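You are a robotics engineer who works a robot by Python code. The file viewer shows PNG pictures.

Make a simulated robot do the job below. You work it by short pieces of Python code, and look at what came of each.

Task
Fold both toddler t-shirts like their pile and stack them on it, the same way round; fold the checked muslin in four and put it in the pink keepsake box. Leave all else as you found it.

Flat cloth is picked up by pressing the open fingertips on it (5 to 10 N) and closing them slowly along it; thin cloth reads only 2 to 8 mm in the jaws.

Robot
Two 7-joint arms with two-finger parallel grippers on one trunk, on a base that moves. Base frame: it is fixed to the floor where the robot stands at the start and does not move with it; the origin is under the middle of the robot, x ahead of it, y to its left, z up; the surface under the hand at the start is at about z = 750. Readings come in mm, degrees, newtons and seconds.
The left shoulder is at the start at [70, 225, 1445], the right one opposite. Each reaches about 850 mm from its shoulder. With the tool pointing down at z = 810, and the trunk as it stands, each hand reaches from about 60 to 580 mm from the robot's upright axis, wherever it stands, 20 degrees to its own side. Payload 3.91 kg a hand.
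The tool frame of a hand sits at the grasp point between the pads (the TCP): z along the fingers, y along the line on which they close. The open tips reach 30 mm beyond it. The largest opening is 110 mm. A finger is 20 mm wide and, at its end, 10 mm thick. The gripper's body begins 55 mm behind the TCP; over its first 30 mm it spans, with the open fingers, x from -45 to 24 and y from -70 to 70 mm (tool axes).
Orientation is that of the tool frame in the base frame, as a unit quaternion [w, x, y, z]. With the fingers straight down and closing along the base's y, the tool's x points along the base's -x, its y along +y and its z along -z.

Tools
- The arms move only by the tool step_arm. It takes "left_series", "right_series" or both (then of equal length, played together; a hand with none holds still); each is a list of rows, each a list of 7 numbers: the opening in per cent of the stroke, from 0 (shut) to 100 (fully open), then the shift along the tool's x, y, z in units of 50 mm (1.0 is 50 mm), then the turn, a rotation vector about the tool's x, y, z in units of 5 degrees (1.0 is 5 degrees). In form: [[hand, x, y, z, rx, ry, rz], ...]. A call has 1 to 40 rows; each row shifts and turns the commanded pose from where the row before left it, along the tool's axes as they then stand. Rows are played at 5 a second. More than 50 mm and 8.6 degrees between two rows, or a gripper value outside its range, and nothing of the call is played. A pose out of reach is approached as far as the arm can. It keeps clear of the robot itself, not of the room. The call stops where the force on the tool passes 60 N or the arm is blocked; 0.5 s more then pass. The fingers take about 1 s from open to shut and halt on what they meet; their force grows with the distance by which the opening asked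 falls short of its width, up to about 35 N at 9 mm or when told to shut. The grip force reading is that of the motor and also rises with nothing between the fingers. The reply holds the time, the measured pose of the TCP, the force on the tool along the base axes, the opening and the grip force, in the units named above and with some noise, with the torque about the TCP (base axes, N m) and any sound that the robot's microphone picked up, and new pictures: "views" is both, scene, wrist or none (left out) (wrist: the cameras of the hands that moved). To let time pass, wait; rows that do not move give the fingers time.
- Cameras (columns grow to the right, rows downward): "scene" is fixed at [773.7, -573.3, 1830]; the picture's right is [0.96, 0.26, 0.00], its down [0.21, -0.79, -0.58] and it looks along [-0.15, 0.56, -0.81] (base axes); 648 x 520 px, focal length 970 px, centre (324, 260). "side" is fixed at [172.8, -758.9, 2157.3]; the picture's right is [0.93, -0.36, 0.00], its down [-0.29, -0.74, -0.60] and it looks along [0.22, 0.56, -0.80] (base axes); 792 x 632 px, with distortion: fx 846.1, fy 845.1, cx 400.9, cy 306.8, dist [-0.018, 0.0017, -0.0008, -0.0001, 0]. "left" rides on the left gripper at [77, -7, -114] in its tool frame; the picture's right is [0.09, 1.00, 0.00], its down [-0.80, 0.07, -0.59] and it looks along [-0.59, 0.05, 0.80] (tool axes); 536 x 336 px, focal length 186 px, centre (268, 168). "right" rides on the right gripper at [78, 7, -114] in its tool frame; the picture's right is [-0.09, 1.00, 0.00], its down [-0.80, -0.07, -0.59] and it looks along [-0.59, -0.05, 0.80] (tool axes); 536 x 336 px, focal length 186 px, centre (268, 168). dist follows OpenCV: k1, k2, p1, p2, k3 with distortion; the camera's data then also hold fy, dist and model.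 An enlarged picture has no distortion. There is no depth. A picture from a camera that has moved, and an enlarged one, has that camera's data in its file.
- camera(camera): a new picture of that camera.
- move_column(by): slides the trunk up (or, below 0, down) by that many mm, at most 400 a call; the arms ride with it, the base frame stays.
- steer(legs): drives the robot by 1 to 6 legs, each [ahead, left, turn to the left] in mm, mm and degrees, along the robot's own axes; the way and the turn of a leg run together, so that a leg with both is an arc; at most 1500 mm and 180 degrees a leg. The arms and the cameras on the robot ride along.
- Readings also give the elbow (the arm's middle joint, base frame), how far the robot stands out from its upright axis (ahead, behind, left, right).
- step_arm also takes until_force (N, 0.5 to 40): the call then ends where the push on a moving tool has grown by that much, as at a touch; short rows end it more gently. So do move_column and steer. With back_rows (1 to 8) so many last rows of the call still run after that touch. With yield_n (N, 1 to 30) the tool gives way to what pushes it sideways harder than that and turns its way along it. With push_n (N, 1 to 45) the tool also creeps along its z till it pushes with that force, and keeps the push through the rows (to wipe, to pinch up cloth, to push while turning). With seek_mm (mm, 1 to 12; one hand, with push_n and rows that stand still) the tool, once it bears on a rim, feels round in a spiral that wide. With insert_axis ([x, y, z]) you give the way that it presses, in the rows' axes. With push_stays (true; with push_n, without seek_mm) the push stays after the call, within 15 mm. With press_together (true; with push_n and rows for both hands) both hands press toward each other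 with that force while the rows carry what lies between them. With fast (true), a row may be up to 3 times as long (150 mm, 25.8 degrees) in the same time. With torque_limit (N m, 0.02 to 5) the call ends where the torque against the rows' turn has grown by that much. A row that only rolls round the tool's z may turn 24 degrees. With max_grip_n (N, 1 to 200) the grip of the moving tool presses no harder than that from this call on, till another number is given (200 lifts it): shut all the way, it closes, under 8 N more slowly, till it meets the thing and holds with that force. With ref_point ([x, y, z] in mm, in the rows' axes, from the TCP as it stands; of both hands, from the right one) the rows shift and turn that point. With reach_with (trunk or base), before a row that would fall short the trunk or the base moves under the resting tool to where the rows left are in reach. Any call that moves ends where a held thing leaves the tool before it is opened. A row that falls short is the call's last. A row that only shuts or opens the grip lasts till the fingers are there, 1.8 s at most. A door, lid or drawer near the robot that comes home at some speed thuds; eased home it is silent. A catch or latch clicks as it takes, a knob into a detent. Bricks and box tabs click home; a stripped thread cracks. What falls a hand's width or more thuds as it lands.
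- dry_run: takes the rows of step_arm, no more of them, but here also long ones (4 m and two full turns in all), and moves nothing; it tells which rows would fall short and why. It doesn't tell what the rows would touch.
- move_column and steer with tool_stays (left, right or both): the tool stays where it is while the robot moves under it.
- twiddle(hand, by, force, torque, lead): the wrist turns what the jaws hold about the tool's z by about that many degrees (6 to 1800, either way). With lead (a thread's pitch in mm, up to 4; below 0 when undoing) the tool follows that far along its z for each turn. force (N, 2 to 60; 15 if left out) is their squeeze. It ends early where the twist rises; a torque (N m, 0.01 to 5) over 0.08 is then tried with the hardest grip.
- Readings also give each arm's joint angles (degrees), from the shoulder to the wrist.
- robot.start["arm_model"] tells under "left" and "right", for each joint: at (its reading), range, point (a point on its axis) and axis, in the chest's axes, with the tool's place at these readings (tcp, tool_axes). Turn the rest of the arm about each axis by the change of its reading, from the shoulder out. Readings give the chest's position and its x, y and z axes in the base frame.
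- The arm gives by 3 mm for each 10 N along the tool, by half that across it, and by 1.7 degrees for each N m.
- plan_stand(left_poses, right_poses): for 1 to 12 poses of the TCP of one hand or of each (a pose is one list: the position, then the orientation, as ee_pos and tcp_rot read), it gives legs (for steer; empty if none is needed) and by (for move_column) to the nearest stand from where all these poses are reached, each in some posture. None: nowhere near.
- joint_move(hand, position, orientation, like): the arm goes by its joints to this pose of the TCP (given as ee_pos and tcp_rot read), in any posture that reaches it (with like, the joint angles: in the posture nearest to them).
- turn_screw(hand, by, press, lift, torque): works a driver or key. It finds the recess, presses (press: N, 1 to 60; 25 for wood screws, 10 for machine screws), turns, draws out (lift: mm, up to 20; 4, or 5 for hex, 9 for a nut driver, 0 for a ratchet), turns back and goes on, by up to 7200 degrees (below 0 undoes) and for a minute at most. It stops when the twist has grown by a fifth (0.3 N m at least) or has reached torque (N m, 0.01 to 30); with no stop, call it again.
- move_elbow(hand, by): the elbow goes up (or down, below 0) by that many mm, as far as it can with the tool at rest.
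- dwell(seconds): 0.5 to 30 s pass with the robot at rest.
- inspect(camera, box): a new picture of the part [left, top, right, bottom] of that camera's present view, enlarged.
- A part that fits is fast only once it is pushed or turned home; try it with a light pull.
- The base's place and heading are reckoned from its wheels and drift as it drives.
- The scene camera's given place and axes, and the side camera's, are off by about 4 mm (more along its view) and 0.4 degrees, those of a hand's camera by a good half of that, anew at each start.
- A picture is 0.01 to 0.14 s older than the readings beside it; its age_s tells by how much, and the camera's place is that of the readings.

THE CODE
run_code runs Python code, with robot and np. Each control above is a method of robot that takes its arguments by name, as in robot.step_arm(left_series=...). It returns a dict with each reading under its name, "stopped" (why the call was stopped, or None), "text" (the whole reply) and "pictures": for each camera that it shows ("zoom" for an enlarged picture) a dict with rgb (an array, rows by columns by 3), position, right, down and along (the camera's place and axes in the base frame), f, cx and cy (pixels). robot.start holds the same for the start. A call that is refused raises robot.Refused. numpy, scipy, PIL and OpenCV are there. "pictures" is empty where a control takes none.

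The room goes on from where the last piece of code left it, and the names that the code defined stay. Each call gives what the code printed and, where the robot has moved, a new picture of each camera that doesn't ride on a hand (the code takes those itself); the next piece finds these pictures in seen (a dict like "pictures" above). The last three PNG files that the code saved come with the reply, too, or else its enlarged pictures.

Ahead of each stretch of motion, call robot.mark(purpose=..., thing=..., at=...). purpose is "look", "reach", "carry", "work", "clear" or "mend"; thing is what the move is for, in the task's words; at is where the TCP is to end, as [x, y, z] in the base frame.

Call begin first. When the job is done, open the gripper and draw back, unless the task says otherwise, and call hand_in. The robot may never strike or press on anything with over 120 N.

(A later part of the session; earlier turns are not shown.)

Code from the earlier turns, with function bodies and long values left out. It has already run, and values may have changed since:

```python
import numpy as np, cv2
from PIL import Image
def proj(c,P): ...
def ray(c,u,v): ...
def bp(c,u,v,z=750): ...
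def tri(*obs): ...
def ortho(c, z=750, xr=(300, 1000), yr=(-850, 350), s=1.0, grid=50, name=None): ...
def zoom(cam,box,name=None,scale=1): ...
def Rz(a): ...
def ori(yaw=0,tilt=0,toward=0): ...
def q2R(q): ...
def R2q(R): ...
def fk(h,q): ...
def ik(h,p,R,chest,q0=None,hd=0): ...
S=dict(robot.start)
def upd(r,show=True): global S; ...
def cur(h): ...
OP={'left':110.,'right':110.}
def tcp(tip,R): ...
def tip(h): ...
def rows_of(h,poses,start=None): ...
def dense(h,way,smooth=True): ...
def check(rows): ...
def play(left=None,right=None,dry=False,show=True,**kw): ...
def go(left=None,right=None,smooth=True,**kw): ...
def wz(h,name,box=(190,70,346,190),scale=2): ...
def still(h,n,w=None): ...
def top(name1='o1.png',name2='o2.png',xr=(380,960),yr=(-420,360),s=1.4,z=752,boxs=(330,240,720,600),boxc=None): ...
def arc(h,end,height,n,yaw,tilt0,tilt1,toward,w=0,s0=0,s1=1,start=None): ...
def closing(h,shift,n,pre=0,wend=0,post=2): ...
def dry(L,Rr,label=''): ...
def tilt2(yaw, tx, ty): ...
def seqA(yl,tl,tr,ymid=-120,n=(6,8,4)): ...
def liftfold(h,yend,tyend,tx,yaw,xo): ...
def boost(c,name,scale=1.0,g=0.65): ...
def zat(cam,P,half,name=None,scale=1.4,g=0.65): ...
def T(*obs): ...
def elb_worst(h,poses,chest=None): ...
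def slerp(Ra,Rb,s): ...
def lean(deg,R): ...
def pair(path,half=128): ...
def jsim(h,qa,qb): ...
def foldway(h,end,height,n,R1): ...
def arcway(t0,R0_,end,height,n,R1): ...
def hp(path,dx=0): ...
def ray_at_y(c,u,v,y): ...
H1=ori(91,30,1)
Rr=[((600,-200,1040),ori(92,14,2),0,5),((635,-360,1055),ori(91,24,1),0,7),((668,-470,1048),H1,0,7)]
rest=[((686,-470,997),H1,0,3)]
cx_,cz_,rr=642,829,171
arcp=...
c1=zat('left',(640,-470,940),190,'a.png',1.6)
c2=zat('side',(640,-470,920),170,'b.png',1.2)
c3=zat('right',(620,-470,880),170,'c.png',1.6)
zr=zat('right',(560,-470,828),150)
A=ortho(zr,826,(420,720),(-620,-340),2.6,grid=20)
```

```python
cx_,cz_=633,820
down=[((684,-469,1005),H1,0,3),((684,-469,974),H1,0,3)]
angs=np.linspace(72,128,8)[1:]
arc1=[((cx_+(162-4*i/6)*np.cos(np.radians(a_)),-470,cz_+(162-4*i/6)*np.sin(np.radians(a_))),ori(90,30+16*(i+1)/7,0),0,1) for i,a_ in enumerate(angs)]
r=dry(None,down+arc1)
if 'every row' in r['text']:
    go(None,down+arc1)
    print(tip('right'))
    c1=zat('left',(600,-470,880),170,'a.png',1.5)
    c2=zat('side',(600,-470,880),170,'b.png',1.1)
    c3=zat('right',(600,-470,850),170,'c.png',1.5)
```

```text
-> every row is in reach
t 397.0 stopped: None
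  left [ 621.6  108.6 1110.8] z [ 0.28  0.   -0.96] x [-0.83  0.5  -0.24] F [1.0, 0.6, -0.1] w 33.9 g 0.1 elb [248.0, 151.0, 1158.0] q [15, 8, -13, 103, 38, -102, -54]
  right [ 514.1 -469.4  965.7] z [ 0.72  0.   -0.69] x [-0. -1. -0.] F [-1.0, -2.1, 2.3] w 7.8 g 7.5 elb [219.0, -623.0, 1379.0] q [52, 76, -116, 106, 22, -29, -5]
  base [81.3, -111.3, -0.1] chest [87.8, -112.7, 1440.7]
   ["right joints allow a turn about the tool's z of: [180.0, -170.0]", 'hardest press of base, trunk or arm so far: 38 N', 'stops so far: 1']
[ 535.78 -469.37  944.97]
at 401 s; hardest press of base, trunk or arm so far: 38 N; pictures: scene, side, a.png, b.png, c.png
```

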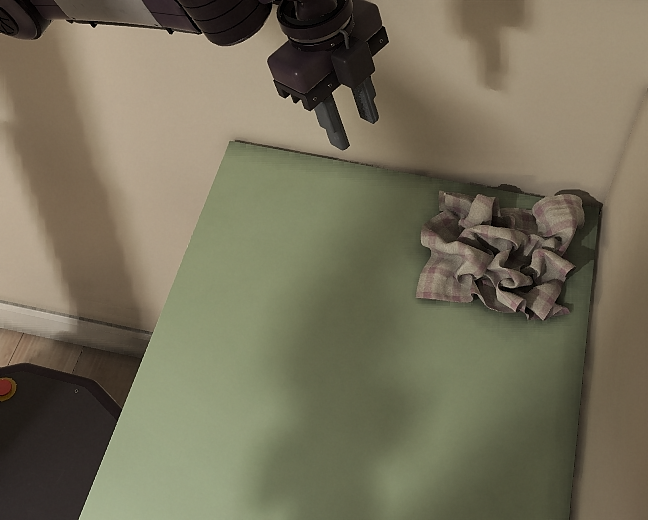

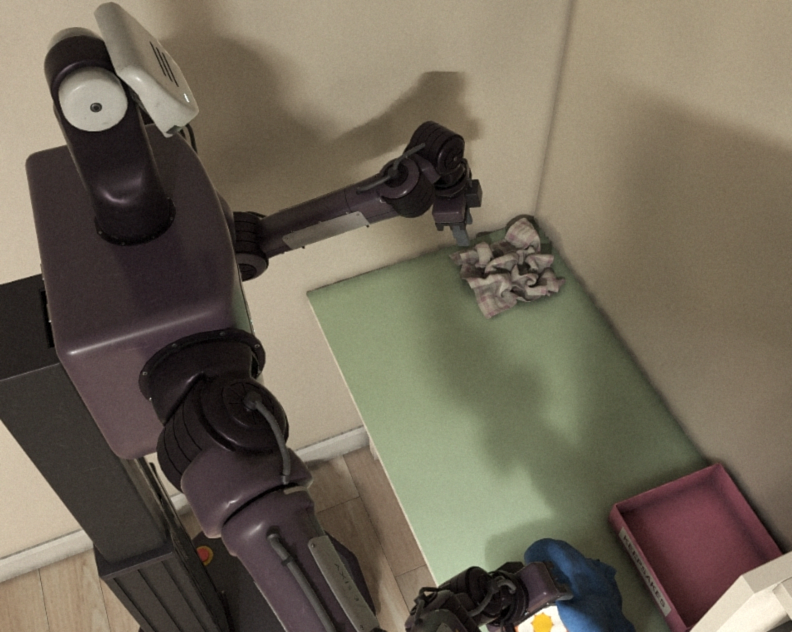

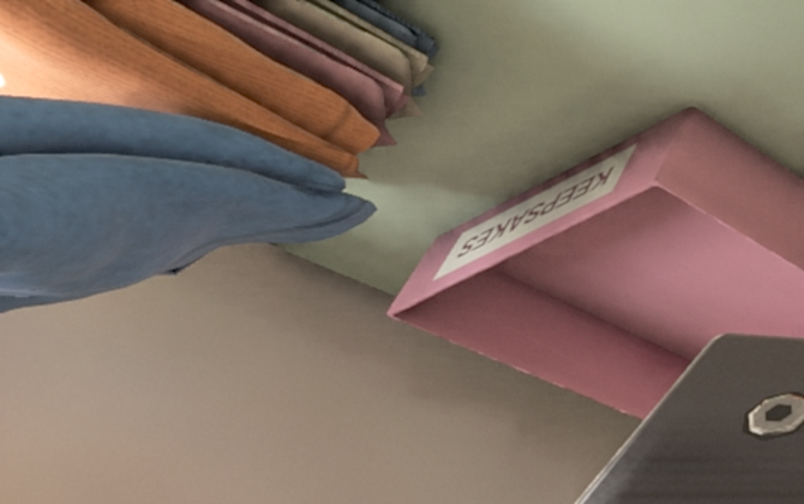

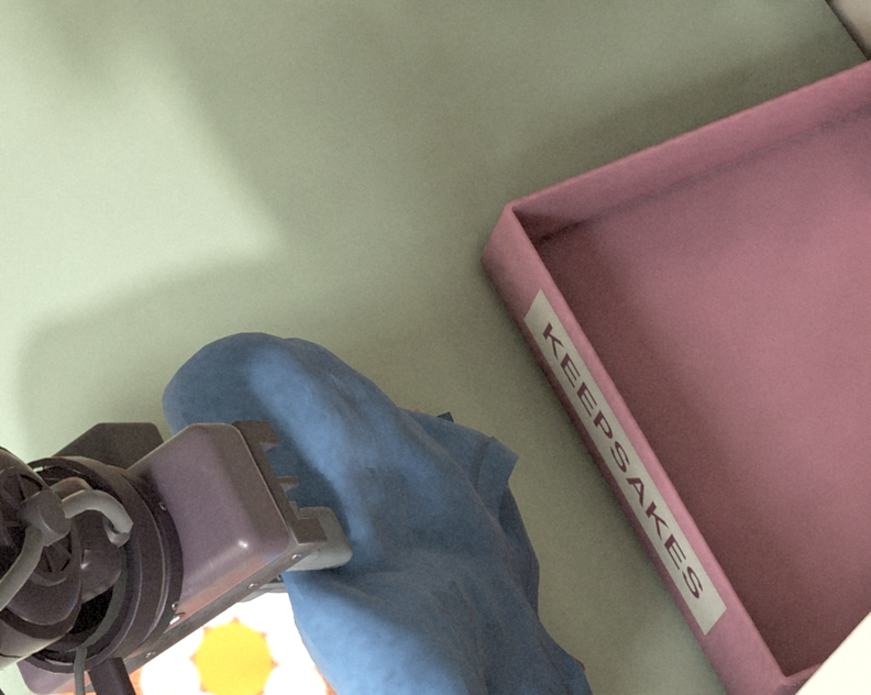

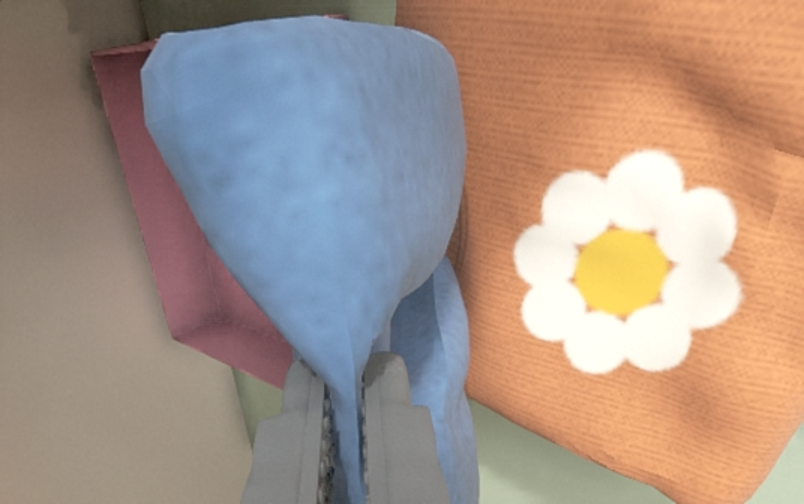

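```python
angs=np.linspace(128,166,6)[1:]
arc2=[((cx_+(158-3*i/4)*np.cos(np.radians(a_)),-471,cz_+(158-3*i/4)*np.sin(np.radians(a_))),ori(90,46+9*(i+1)/5,0),0,1) for i,a_ in enumerate(angs)]
print(arc2[-1][0])
r=dry(None,arc2)
if 'every row' in r['text']:
    go(None,arc2)
    print(tip('right'))
    c1=zat('left',(560,-470,840),150,'a.png',1.5)
    zs=zat('side',(560,-480,840),170)
    A=ortho(zs,848,(420,720),(-620,-340),2.6,grid=20)
    Image.fromarray((255*(A/255.)**0.8).astype(np.uint8)).save('b.png')
    c3=robot.camera(camera='right')['pictures']['right'];boost(c3,'c.png',1.6,0.7)
```

```text
(np.float64(482.60416242722056), -471, np.float64(857.4978938179485))
 -> every row is in reach
t 404.5 stopped: None
  left [ 621.6  108.7 1110.8] z [ 0.28  0.   -0.96] x [-0.83  0.5  -0.24] F [0.8, -0.3, -0.9] w 33.9 g 0.0 elb [248.0, 151.0, 1158.0] q [15, 8, -13, 103, 38, -102, -54]
  right [ 458.3 -470.9  874.1] z [ 0.82  0.   -0.58] x [ 0. -1.  0.] F [-2.0, -2.1, 4.5] w 7.8 g 7.8 elb [236.0, -585.0, 1294.0] q [33, 59, -121, 84, 54, -25, -8]
  base [81.3, -111.3, -0.1] chest [87.8, -112.5, 1440.7]
   ["right joints allow a turn about the tool's z of: [190.0, -170.0]", 'hardest press of base, trunk or arm so far: 38 N', 'stops so far: 1']
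[ 482.79 -470.9   856.77]
at 408 s; hardest press of base, trunk or arm so far: 38 N; pictures: scene, side, a.png, b.png, c.png
```

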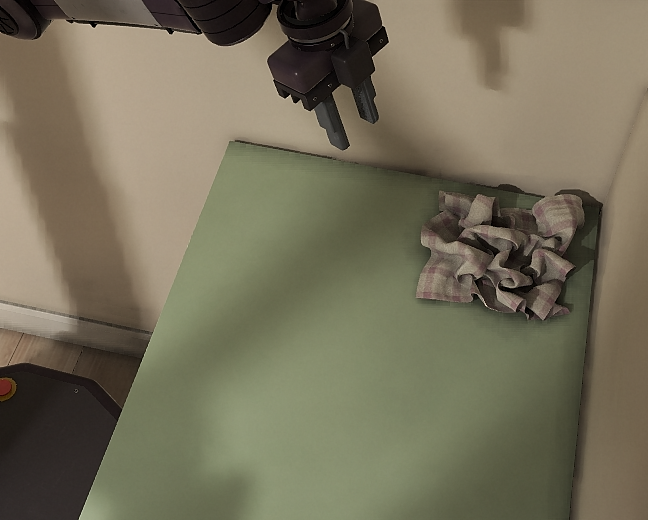

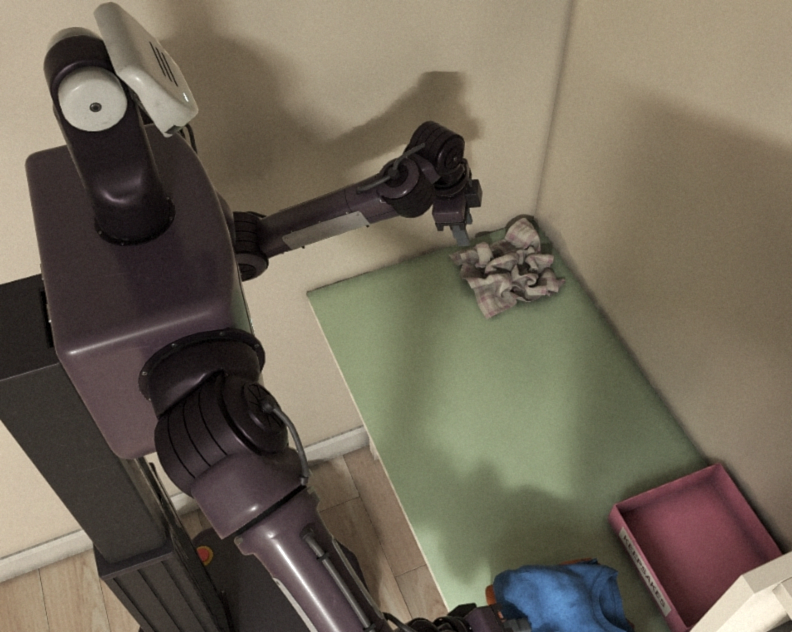

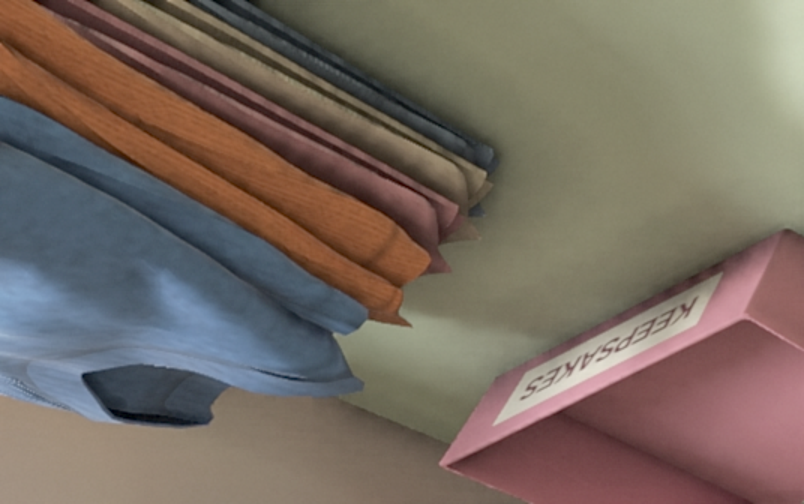

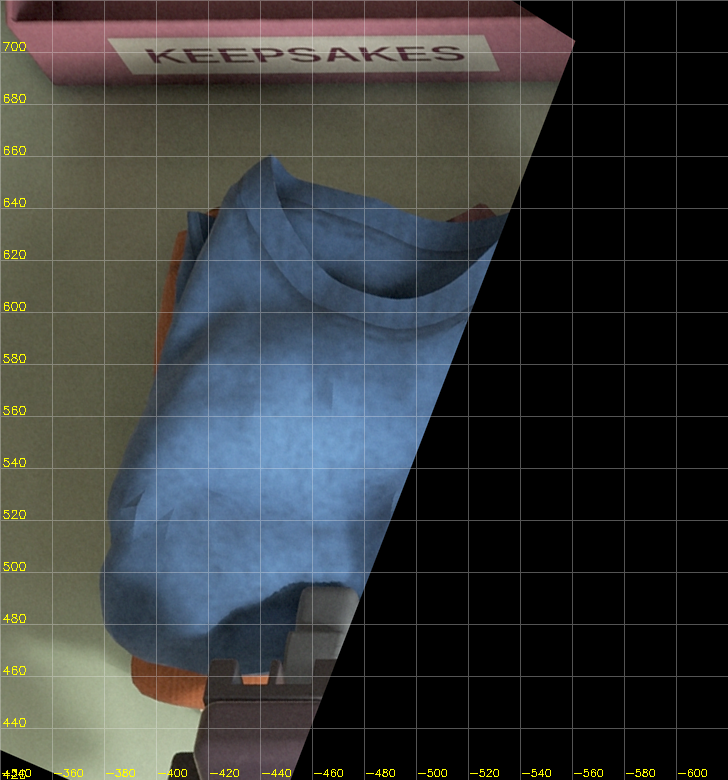

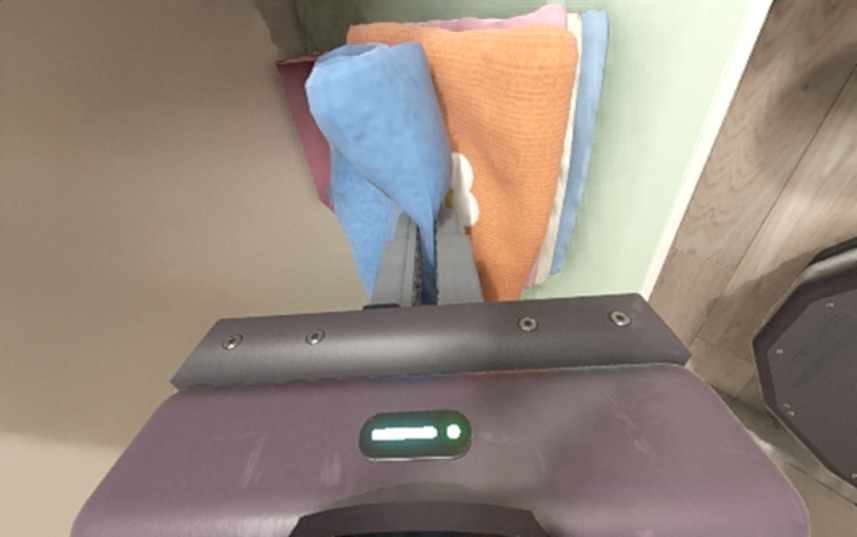

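```python
RF=ori(90,55,0)
Rr=[((481,-480,849),RF,0,3),((476,-480,851),RF,18,3),((445,-480,858),RF,26,4),((425,-480,880),ori(85,48,0),30,2),((430,-475,925),ori(60,36,0),50,5)]
r=dry(None,Rr);print(elb_worst('right',dense('right',Rr)))
if 'every row' in r['text']:
    robot.mark(purpose="clear",thing="blue toddler t-shirt",at=[415,-475,950])
    go(None,Rr)
    c1=zat('left',(540,-470,840),170,'a.png',1.5)
    zs=zat('side',(560,-480,840),170)
    zr=zat('right',(550,-480,850),170)
    A=ortho(zs,852,(420,720),(-620,-340),2.2,grid=20);B=ortho(zr,852,(420,720),(-620,-340),2.2,grid=20)
    Image.fromarray((255*(np.hstack([A,B])/255.)**0.8).astype(np.uint8)).save('b.png')
    c3=robot.camera(camera='right')['pictures']['right'];boost(c3,'c.png',1.6,0.7)
```

```text
-> every row is in reach
[92, 93, 93, 93, 93, 93, 93, 93, 93, 92, 85, 79, 75, 72, 70, 69, 68]
t 413.8 stopped: None
  left [ 621.7  108.7 1110.6] z [ 0.28  0.   -0.96] x [-0.83  0.5  -0.24] F [1.4, -0.1, -0.7] w 33.9 g 0.1 elb [249.0, 151.0, 1157.0] q [15, 8, -13, 103, 38, -102, -54]
  right [ 411.6 -475.5  949.4] z [ 0.59  0.   -0.81] x [-0.4  -0.87 -0.29] F [-1.8, -1.7, 0.3] w 50.2 g 0.1 elb [178.0, -633.0, 1401.0] q [44, 85, -116, 115, 21, -29, 22]
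  base [81.3, -111.2, -0.1] chest [87.5, -112.6, 1440.0]
   ["right joints allow a turn about the tool's z of: [150.0, -190.0]", 'hardest press of base, trunk or arm so far: 38 N', 'stops so far: 1']
at 414 s; hardest press of base, trunk or arm so far: 38 N; pictures: scene, side, a.png, b.png, c.png
```

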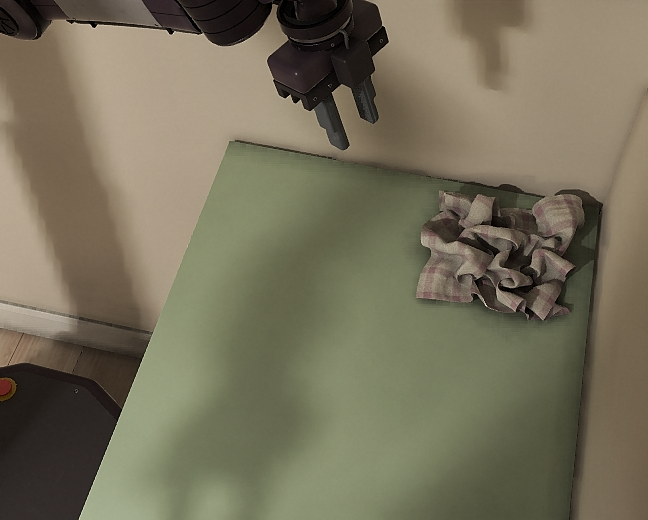

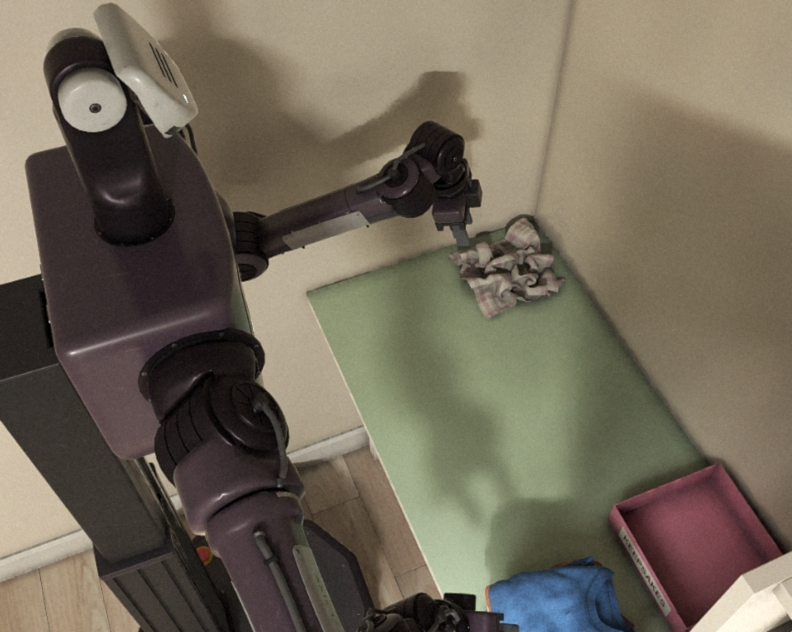

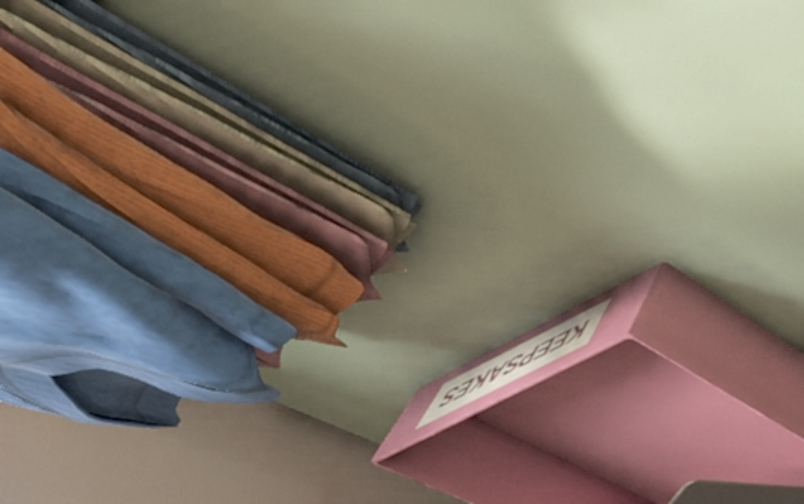

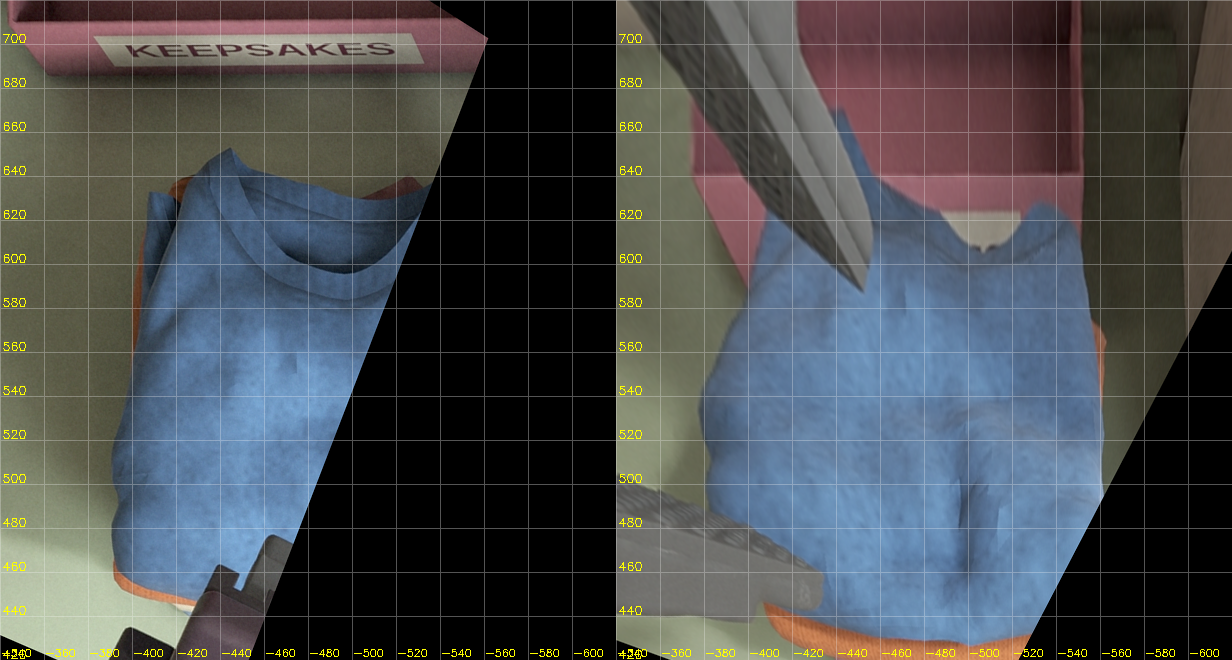

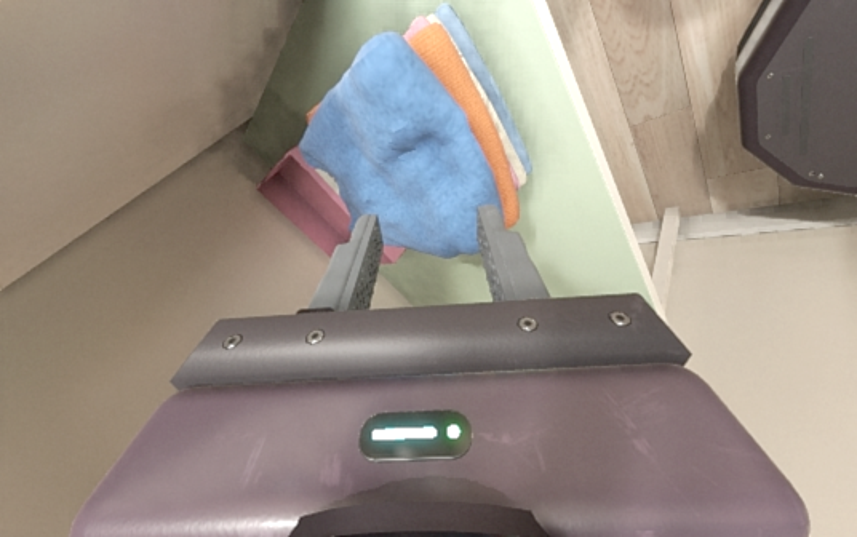

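```python
RP=ori(0,15,0)
Rr=[((490,-475,915),RP,66,8),((496,-475,870),RP,72,3),((496,-475,838),RP,108,5),(None,None,108,1),((490,-475,880),RP,108,3),((470,-440,950),ori(0,20,0),80,3)]
r=dry(None,Rr);print(elb_worst('right',dense('right',Rr)))
if 'every row' in r['text']:
    robot.mark(purpose="work",thing="blue toddler t-shirt on the pile",at=[488,-475,867])
    go(None,Rr)
    zs=zat('side',(560,-480,840),170)
    zr=zat('right',(550,-480,850),170)
    A=ortho(zs,852,(420,720),(-620,-340),2.2,grid=20);B=ortho(zr,852,(420,720),(-620,-340),2.2,grid=20)
    Image.fromarray((255*(np.hstack([A,B])/255.)**0.8).astype(np.uint8)).save('b.png')
    c3=robot.camera(camera='right')['pictures']['right'];boost(c3,'c.png',1.6,0.7)
    c1=zat('left',(540,-470,840),170,'a.png',1.5)
```

```text
-> every row is in reach
[68, 68, 69, 69, 69, 69, 69, 69, 68, 68, 69, 70, 71, 72, 73, 74, 73, 71, 70, 68, 68, 69, 72]
t 419.1 stopped: None
  left [ 622.2  108.5 1110.5] z [ 0.28  0.   -0.96] x [-0.83  0.5  -0.24] F [1.7, -0.3, 0.9] w 33.9 g 0.1 elb [248.0, 151.0, 1158.0] q [15, 8, -13, 103, 38, -102, -54]
  right [ 460.6 -439.8  977.7] z [ 0.34 -0.   -0.94] x [-0.94  0.01 -0.34] F [0.0, -1.1, 0.8] w 80.3 g 0.0 elb [210.0, -627.0, 1392.0] q [51, 79, -95, 116, -31, -32, 109]
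  base [81.3, -111.2, -0.1] chest [88.4, -112.6, 1440.7]
   ["right joints allow a turn about the tool's z of: [60.0, -280.0]", 'hardest press of base, trunk or arm so far: 38 N', 'stops so far: 1']
at 419 s; hardest press of base, trunk or arm so far: 38 N; pictures: scene, side, b.png, c.png, a.png
```

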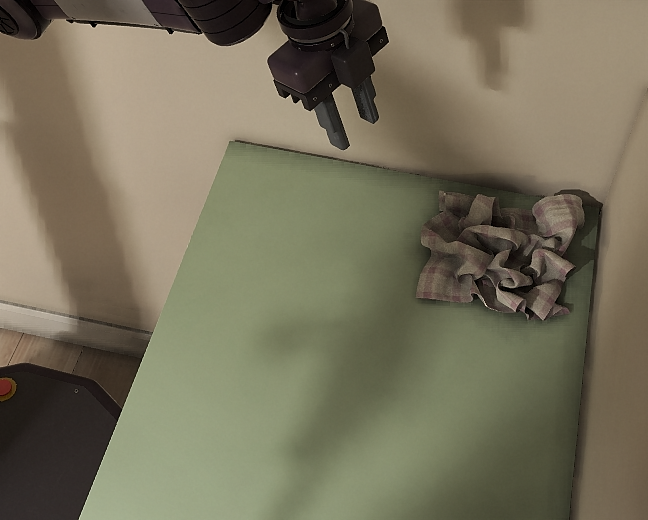

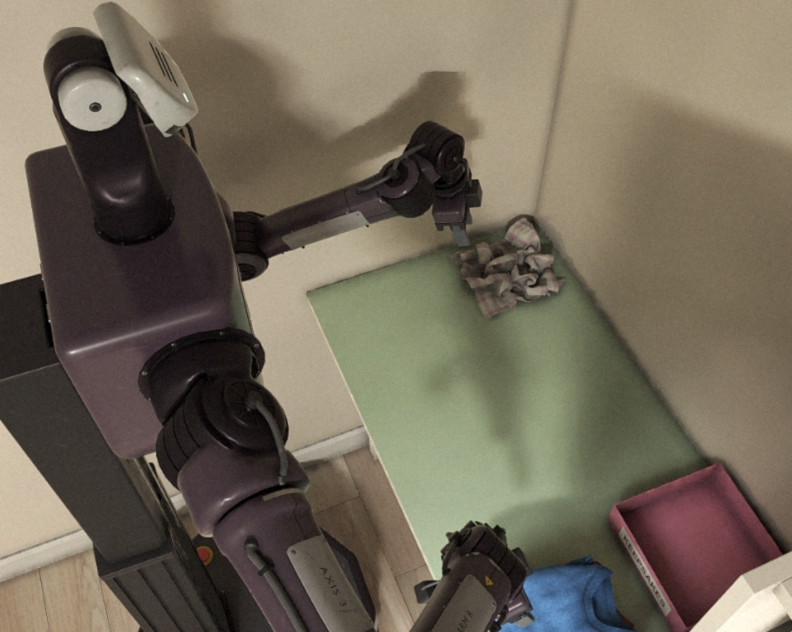

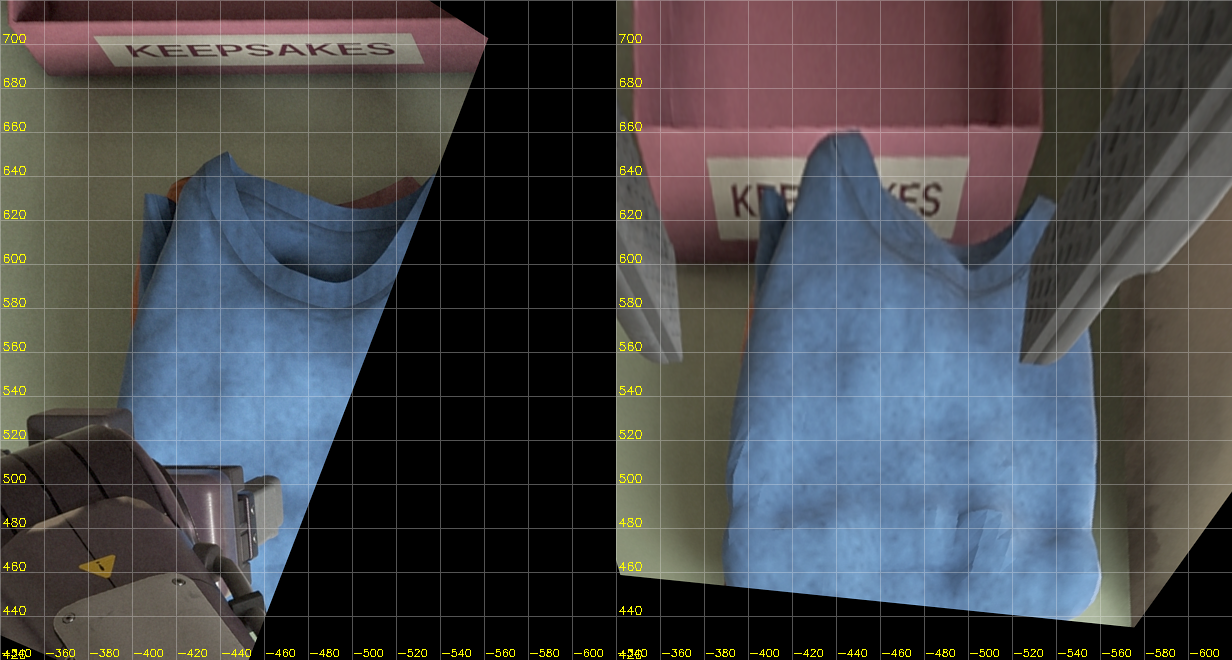

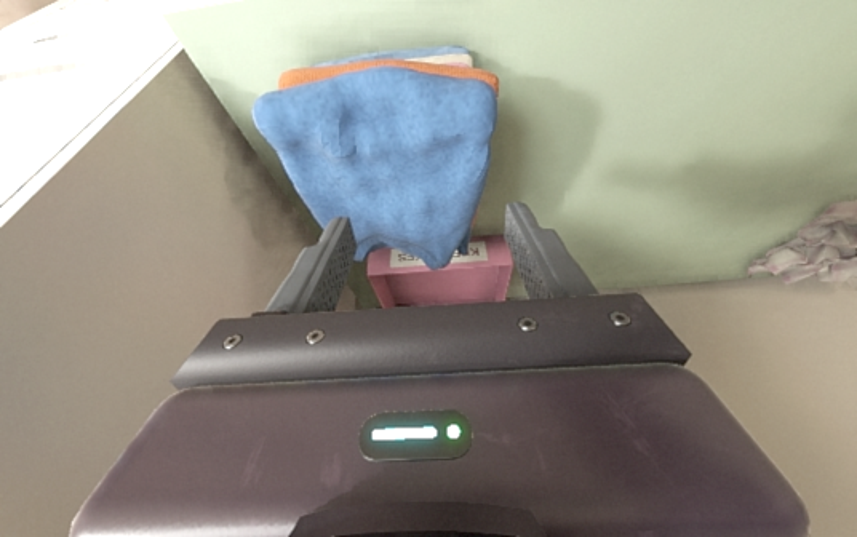

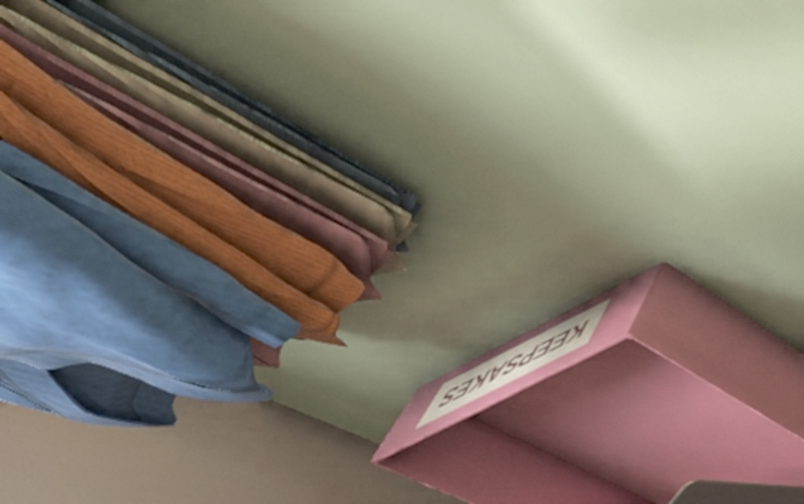

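```python
m1=zat('scene',(805,250,765),150,'a.png',1.9,g=0.6)
m2=zat('side',(805,250,765),170,'b.png',1.5,g=0.6)
m3=zat('left',(805,250,765),190,'c.png',2.0,g=0.6)
```

```text
at 419 s; hardest press of base, trunk or arm so far: 38 N; pictures: a.png, b.png, c.png
```

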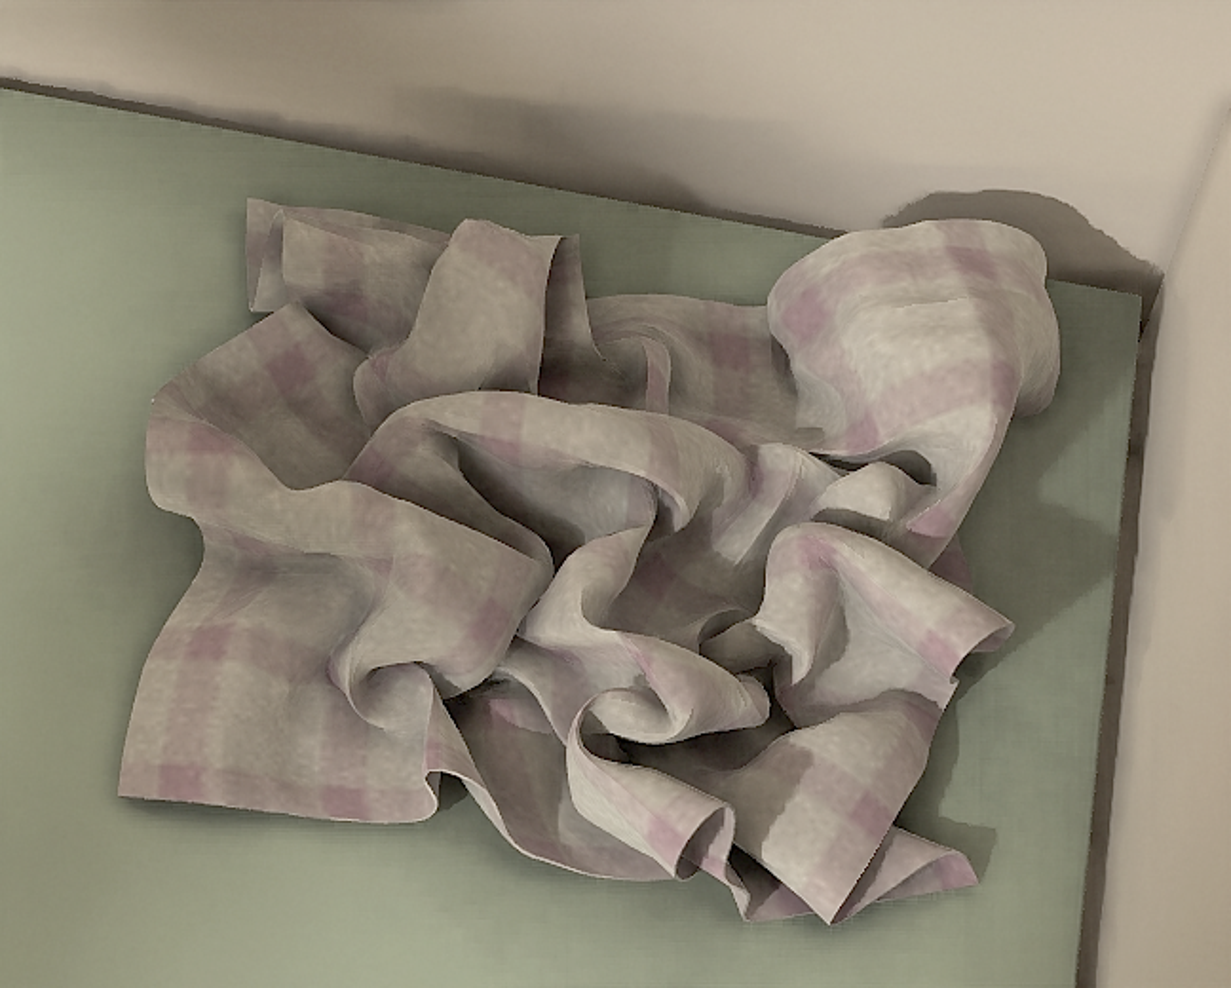

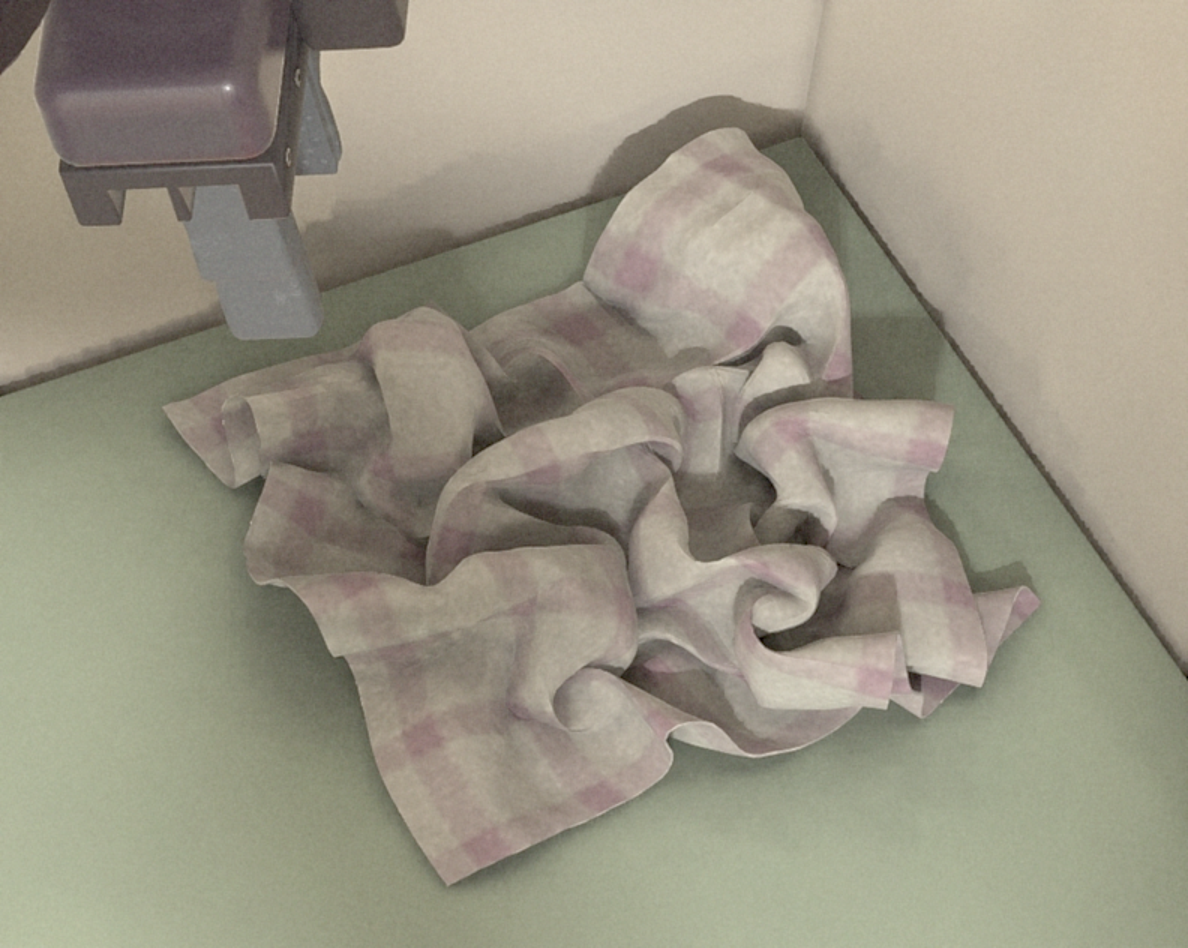

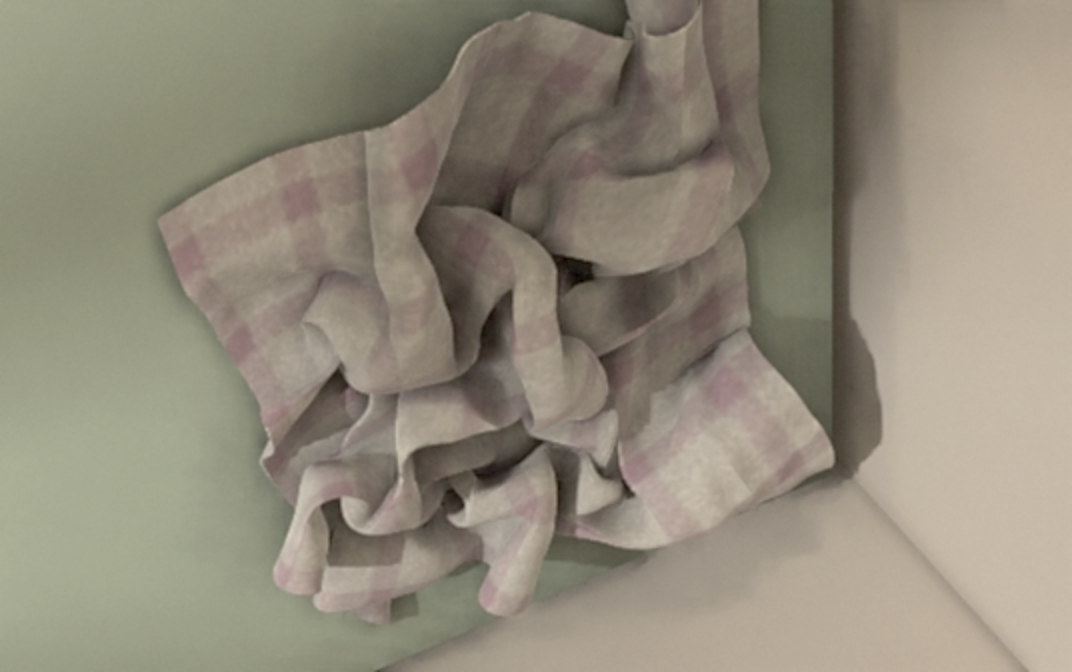

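```python
print('C1',T((m1,120,796),(m2,449,884),(m3,159,221)))
print('C2',T((m1,248,200),(m2,163,408)))
print('C3a',T((m1,976,884),(m2,1039,603)),'C3b',T((m1,831,923),(m2,981,686)))
print('squares',T((m1,180,780),(m2,479,848)),T((m1,346,803),(m2,600,797)),T((m1,210,643),(m2,424,745)))
zs=zat('side',(830,-445,780),200)
A=ortho(zs,808,(690,970),(-590,-300),2.4,grid=20);B=ortho(zs,754,(690,970),(-590,-300),2.4,grid=20)
Image.fromarray((255*(np.hstack([A,B])/255.)**0.7).astype(np.uint8)).save('b.png')
```

```text
C1 (array([708., 140., 757.]), 6.9)
C2 (array([699., 319., 765.]), 1.0)
C3a (array([904., 167., 759.]), 3.0) C3b (array([872., 143., 765.]), 2.2)
squares (array([719., 143., 763.]), 2.2) (array([758., 148., 762.]), 2.1) (array([718., 179., 768.]), 0.3)
at 419 s; hardest press of base, trunk or arm so far: 38 N; pictures: b.png
```

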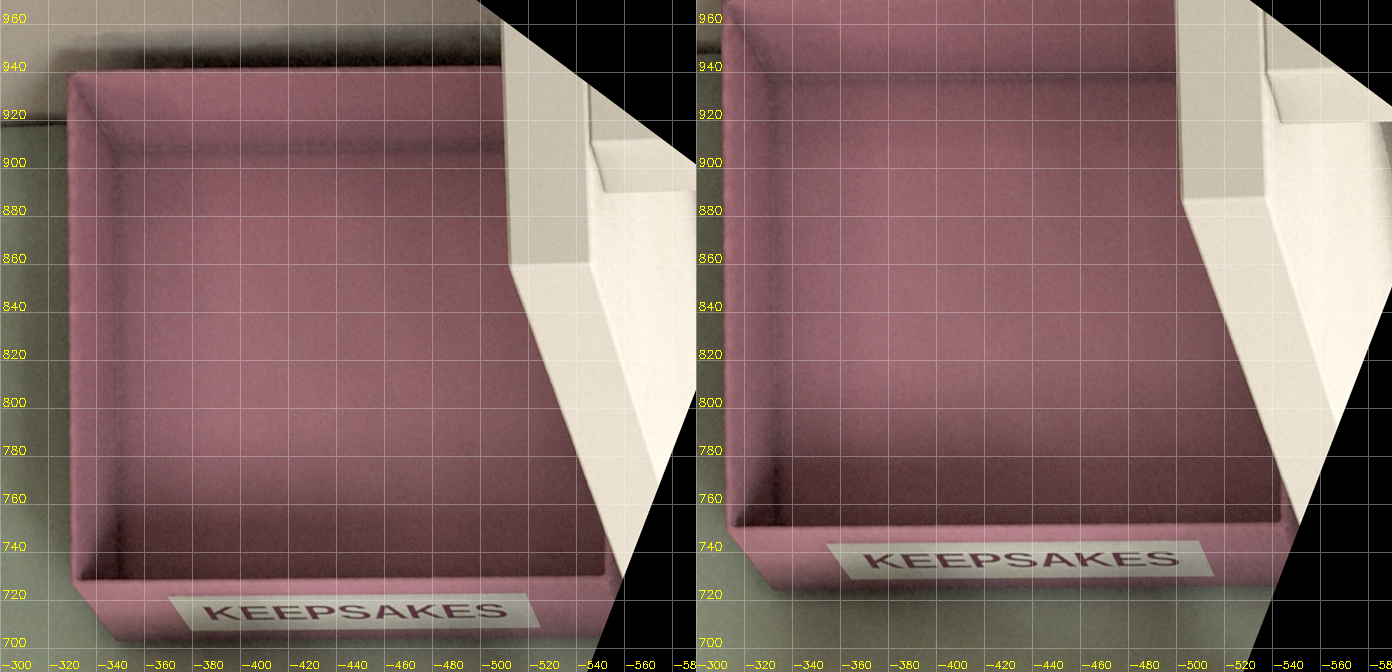

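```python
PL=ori(0,8,0)
L=[((715,160,995),PL,12,10)]
Rr=[((500,-380,1010),ori(25,28,0),60,4),((570,-270,1060),ori(55,35,0),34,6)]
r=dry(L,Rr);print(elb_worst('left',dense('left',L)),elb_worst('right',dense('right',Rr)))
if 'every row' in r['text']:
    robot.mark(purpose="reach",thing="checked muslin near right corner",at=[720,162,785])
    go(L,Rr)
    if S['stopped'] is None:
        r=robot.move_column(by=-165);upd(r,True)
        print(tip('left'),tip('right'))
        zl=zat('left',(730,170,755),100)
        A=ortho(zl,755,(660,820),(90,280),4,grid=20)
        Image.fromarray((255*(A/255.)**0.7).astype(np.uint8)).save('a.png')
```

```text
-> every row is in reach
[-61, -56, -51, -45, -39, -33, -25, -17, -8, 2] [72, 73, 73, 73, 72, 71, 69, 68, 68, 68]
t 422.3 stopped: None
  left [ 710.4  162.1 1024.5] z [ 0.14 -0.01 -0.99] x [-0.99 -0.   -0.14] F [1.3, 0.4, 0.4] w 11.9 g 0.1 elb [337.0, 108.0, 1203.0] q [34, -1, 2, 62, 40, -87, -41]
  right [ 552.5 -269.6 1084.3] z [ 0.57  0.   -0.82] x [-0.47 -0.82 -0.33] F [-2.5, -1.9, 2.9] w 34.2 g 0.0 elb [336.0, -562.0, 1365.0] q [68, 52, -92, 120, -56, -52, 86]
  base [81.3, -111.2, -0.1] chest [89.9, -111.4, 1440.5]
   ["left joints allow a turn about the tool's z of: [260.0, -270.0]", "right joints allow a turn about the tool's z of: [270.0, -280.0]", 'hardest press of base, trunk or arm so far: 38 N', 'stops so far: 1']
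t 424.9 stopped: None
  left [709.6 162.9 859.9] z [ 0.14 -0.01 -0.99] x [-0.99 -0.   -0.14] F [0.6, 1.1, 0.8] w 11.9 g 0.0 elb [338.0, 108.0, 1038.0] q [34, -1, 2, 62, 40, -87, -42]
  right [ 552.  -269.3  920.1] z [ 0.57  0.   -0.82] x [-0.47 -0.82 -0.33] F [-2.8, -2.6, 3.4] w 34.2 g 0.1 elb [337.0, -562.0, 1202.0] q [68, 52, -93, 120, -56, -52, 86]
  base [81.3, -111.3, -0.1] chest [88.7, -111.4, 1275.7]
[713.73 162.72 830.19] [ 569.2  -269.22  895.52]
at 425 s; hardest press of base, trunk or arm so far: 38 N; pictures: scene, side, a.png
```

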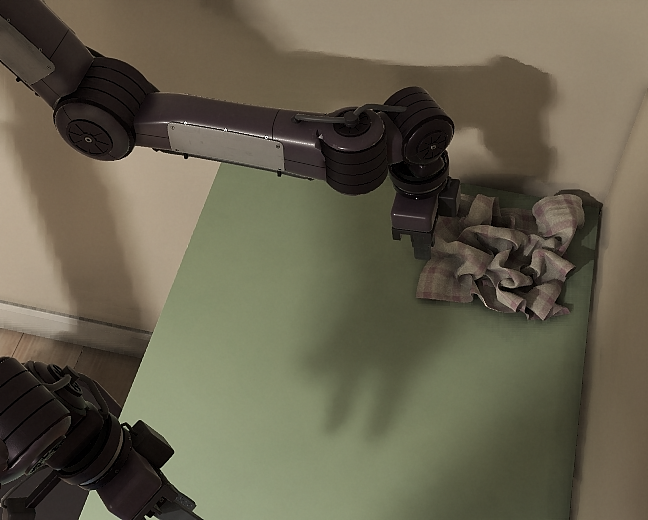

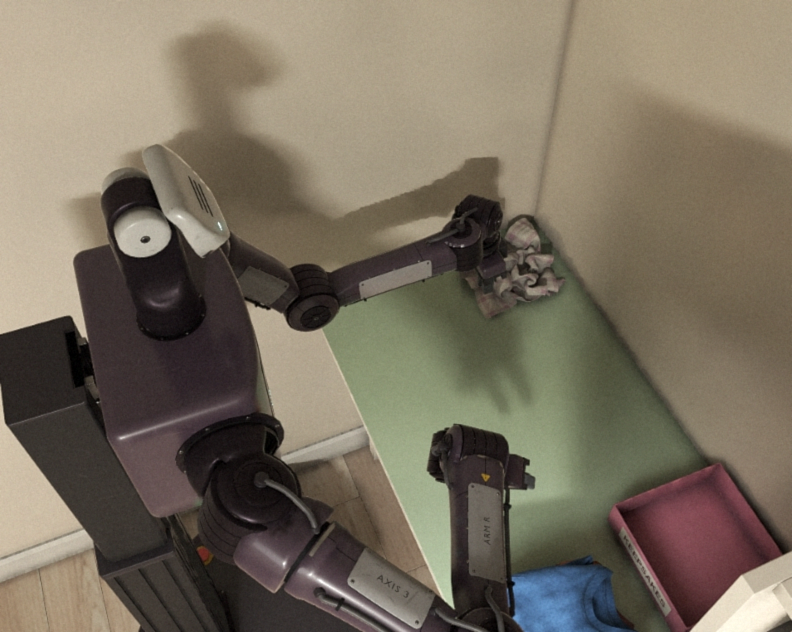

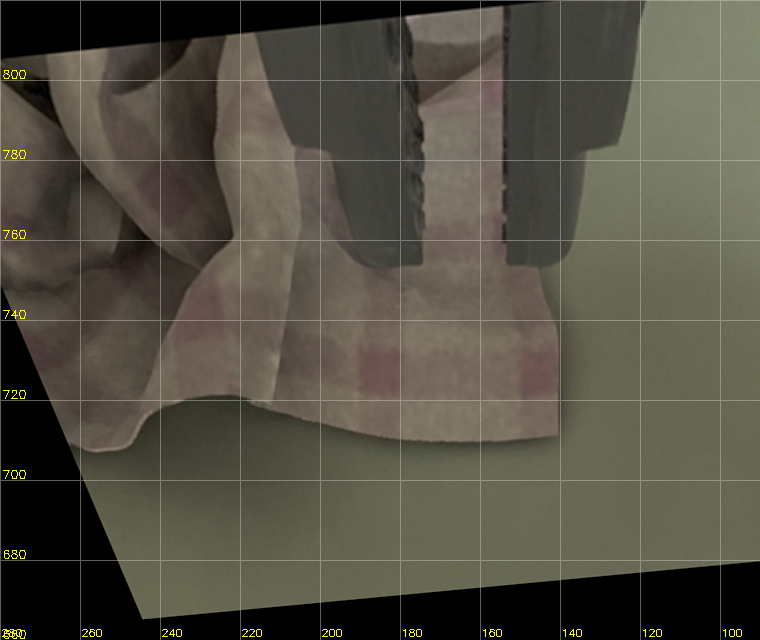

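```python
PL=ori(0,4,0)
L=[((726,160,790),PL,12,2),((726,160,760),PL,12,3)]
r=dry(L+[((726,160,750),PL,12,1),((690,-40,750),PL,12,6),((655,-160,750),PL,12,4)],None)
if 'every row' in r['text']:
    go(L,None,show=False)
    robot.mark(purpose="work",thing="checked muslin",at=[680,-60,781])
    p,R=cur('left');w=OP['left']
    ks=(1-np.cos(np.linspace(0,np.pi,17)[1:]))/2
    play([(p,R,w)]*5+[(p+np.array([-44,-220,0])*k,R,w) for k in ks],None,push_n=5)
    print(tip('left'))
    m1=zat('scene',(770,130,765),260,'a.png',1.8,g=0.6)
    m2=zat('side',(770,130,765),280,'b.png',1.4,g=0.6)
```

```text
-> every row is in reach
t 430.9 stopped: stopped in row 17 (left hand): the arm was blocked (arm near the robot's body); the commanded pose is now the measured one
  left [694.6   2.4 781.3] z [ 0.07  0.   -1.  ] x [-1.   -0.   -0.07] F [0.7, 0.5, 0.9] w 11.9 g 0.0 elb [339.0, 40.0, 1051.0] q [36, -14, -5, 44, 37, -74, -25]
  right [ 552.5 -269.3  919.3] z [ 0.57  0.   -0.82] x [-0.47 -0.82 -0.33] F [-2.3, -3.2, 2.3] w 34.2 g 0.1 elb [338.0, -561.0, 1202.0] q [68, 52, -93, 120, -56, -52, 86]
  base [81.3, -111.3, -0.1] chest [89.1, -111.8, 1276.0]
   ["left joints allow a turn about the tool's z of: [320.0, 0.0]", 'hardest press of base, trunk or arm so far: 38 N', 'stops so far: 2', "stopped in row 17 (left hand): the arm was blocked (arm near the robot's body); the commanded pose is now the measured one"]
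[696.76   2.52 751.38]
at 431 s; hardest press of base, trunk or arm so far: 38 N; pictures: scene, side, a.png, b.png
```

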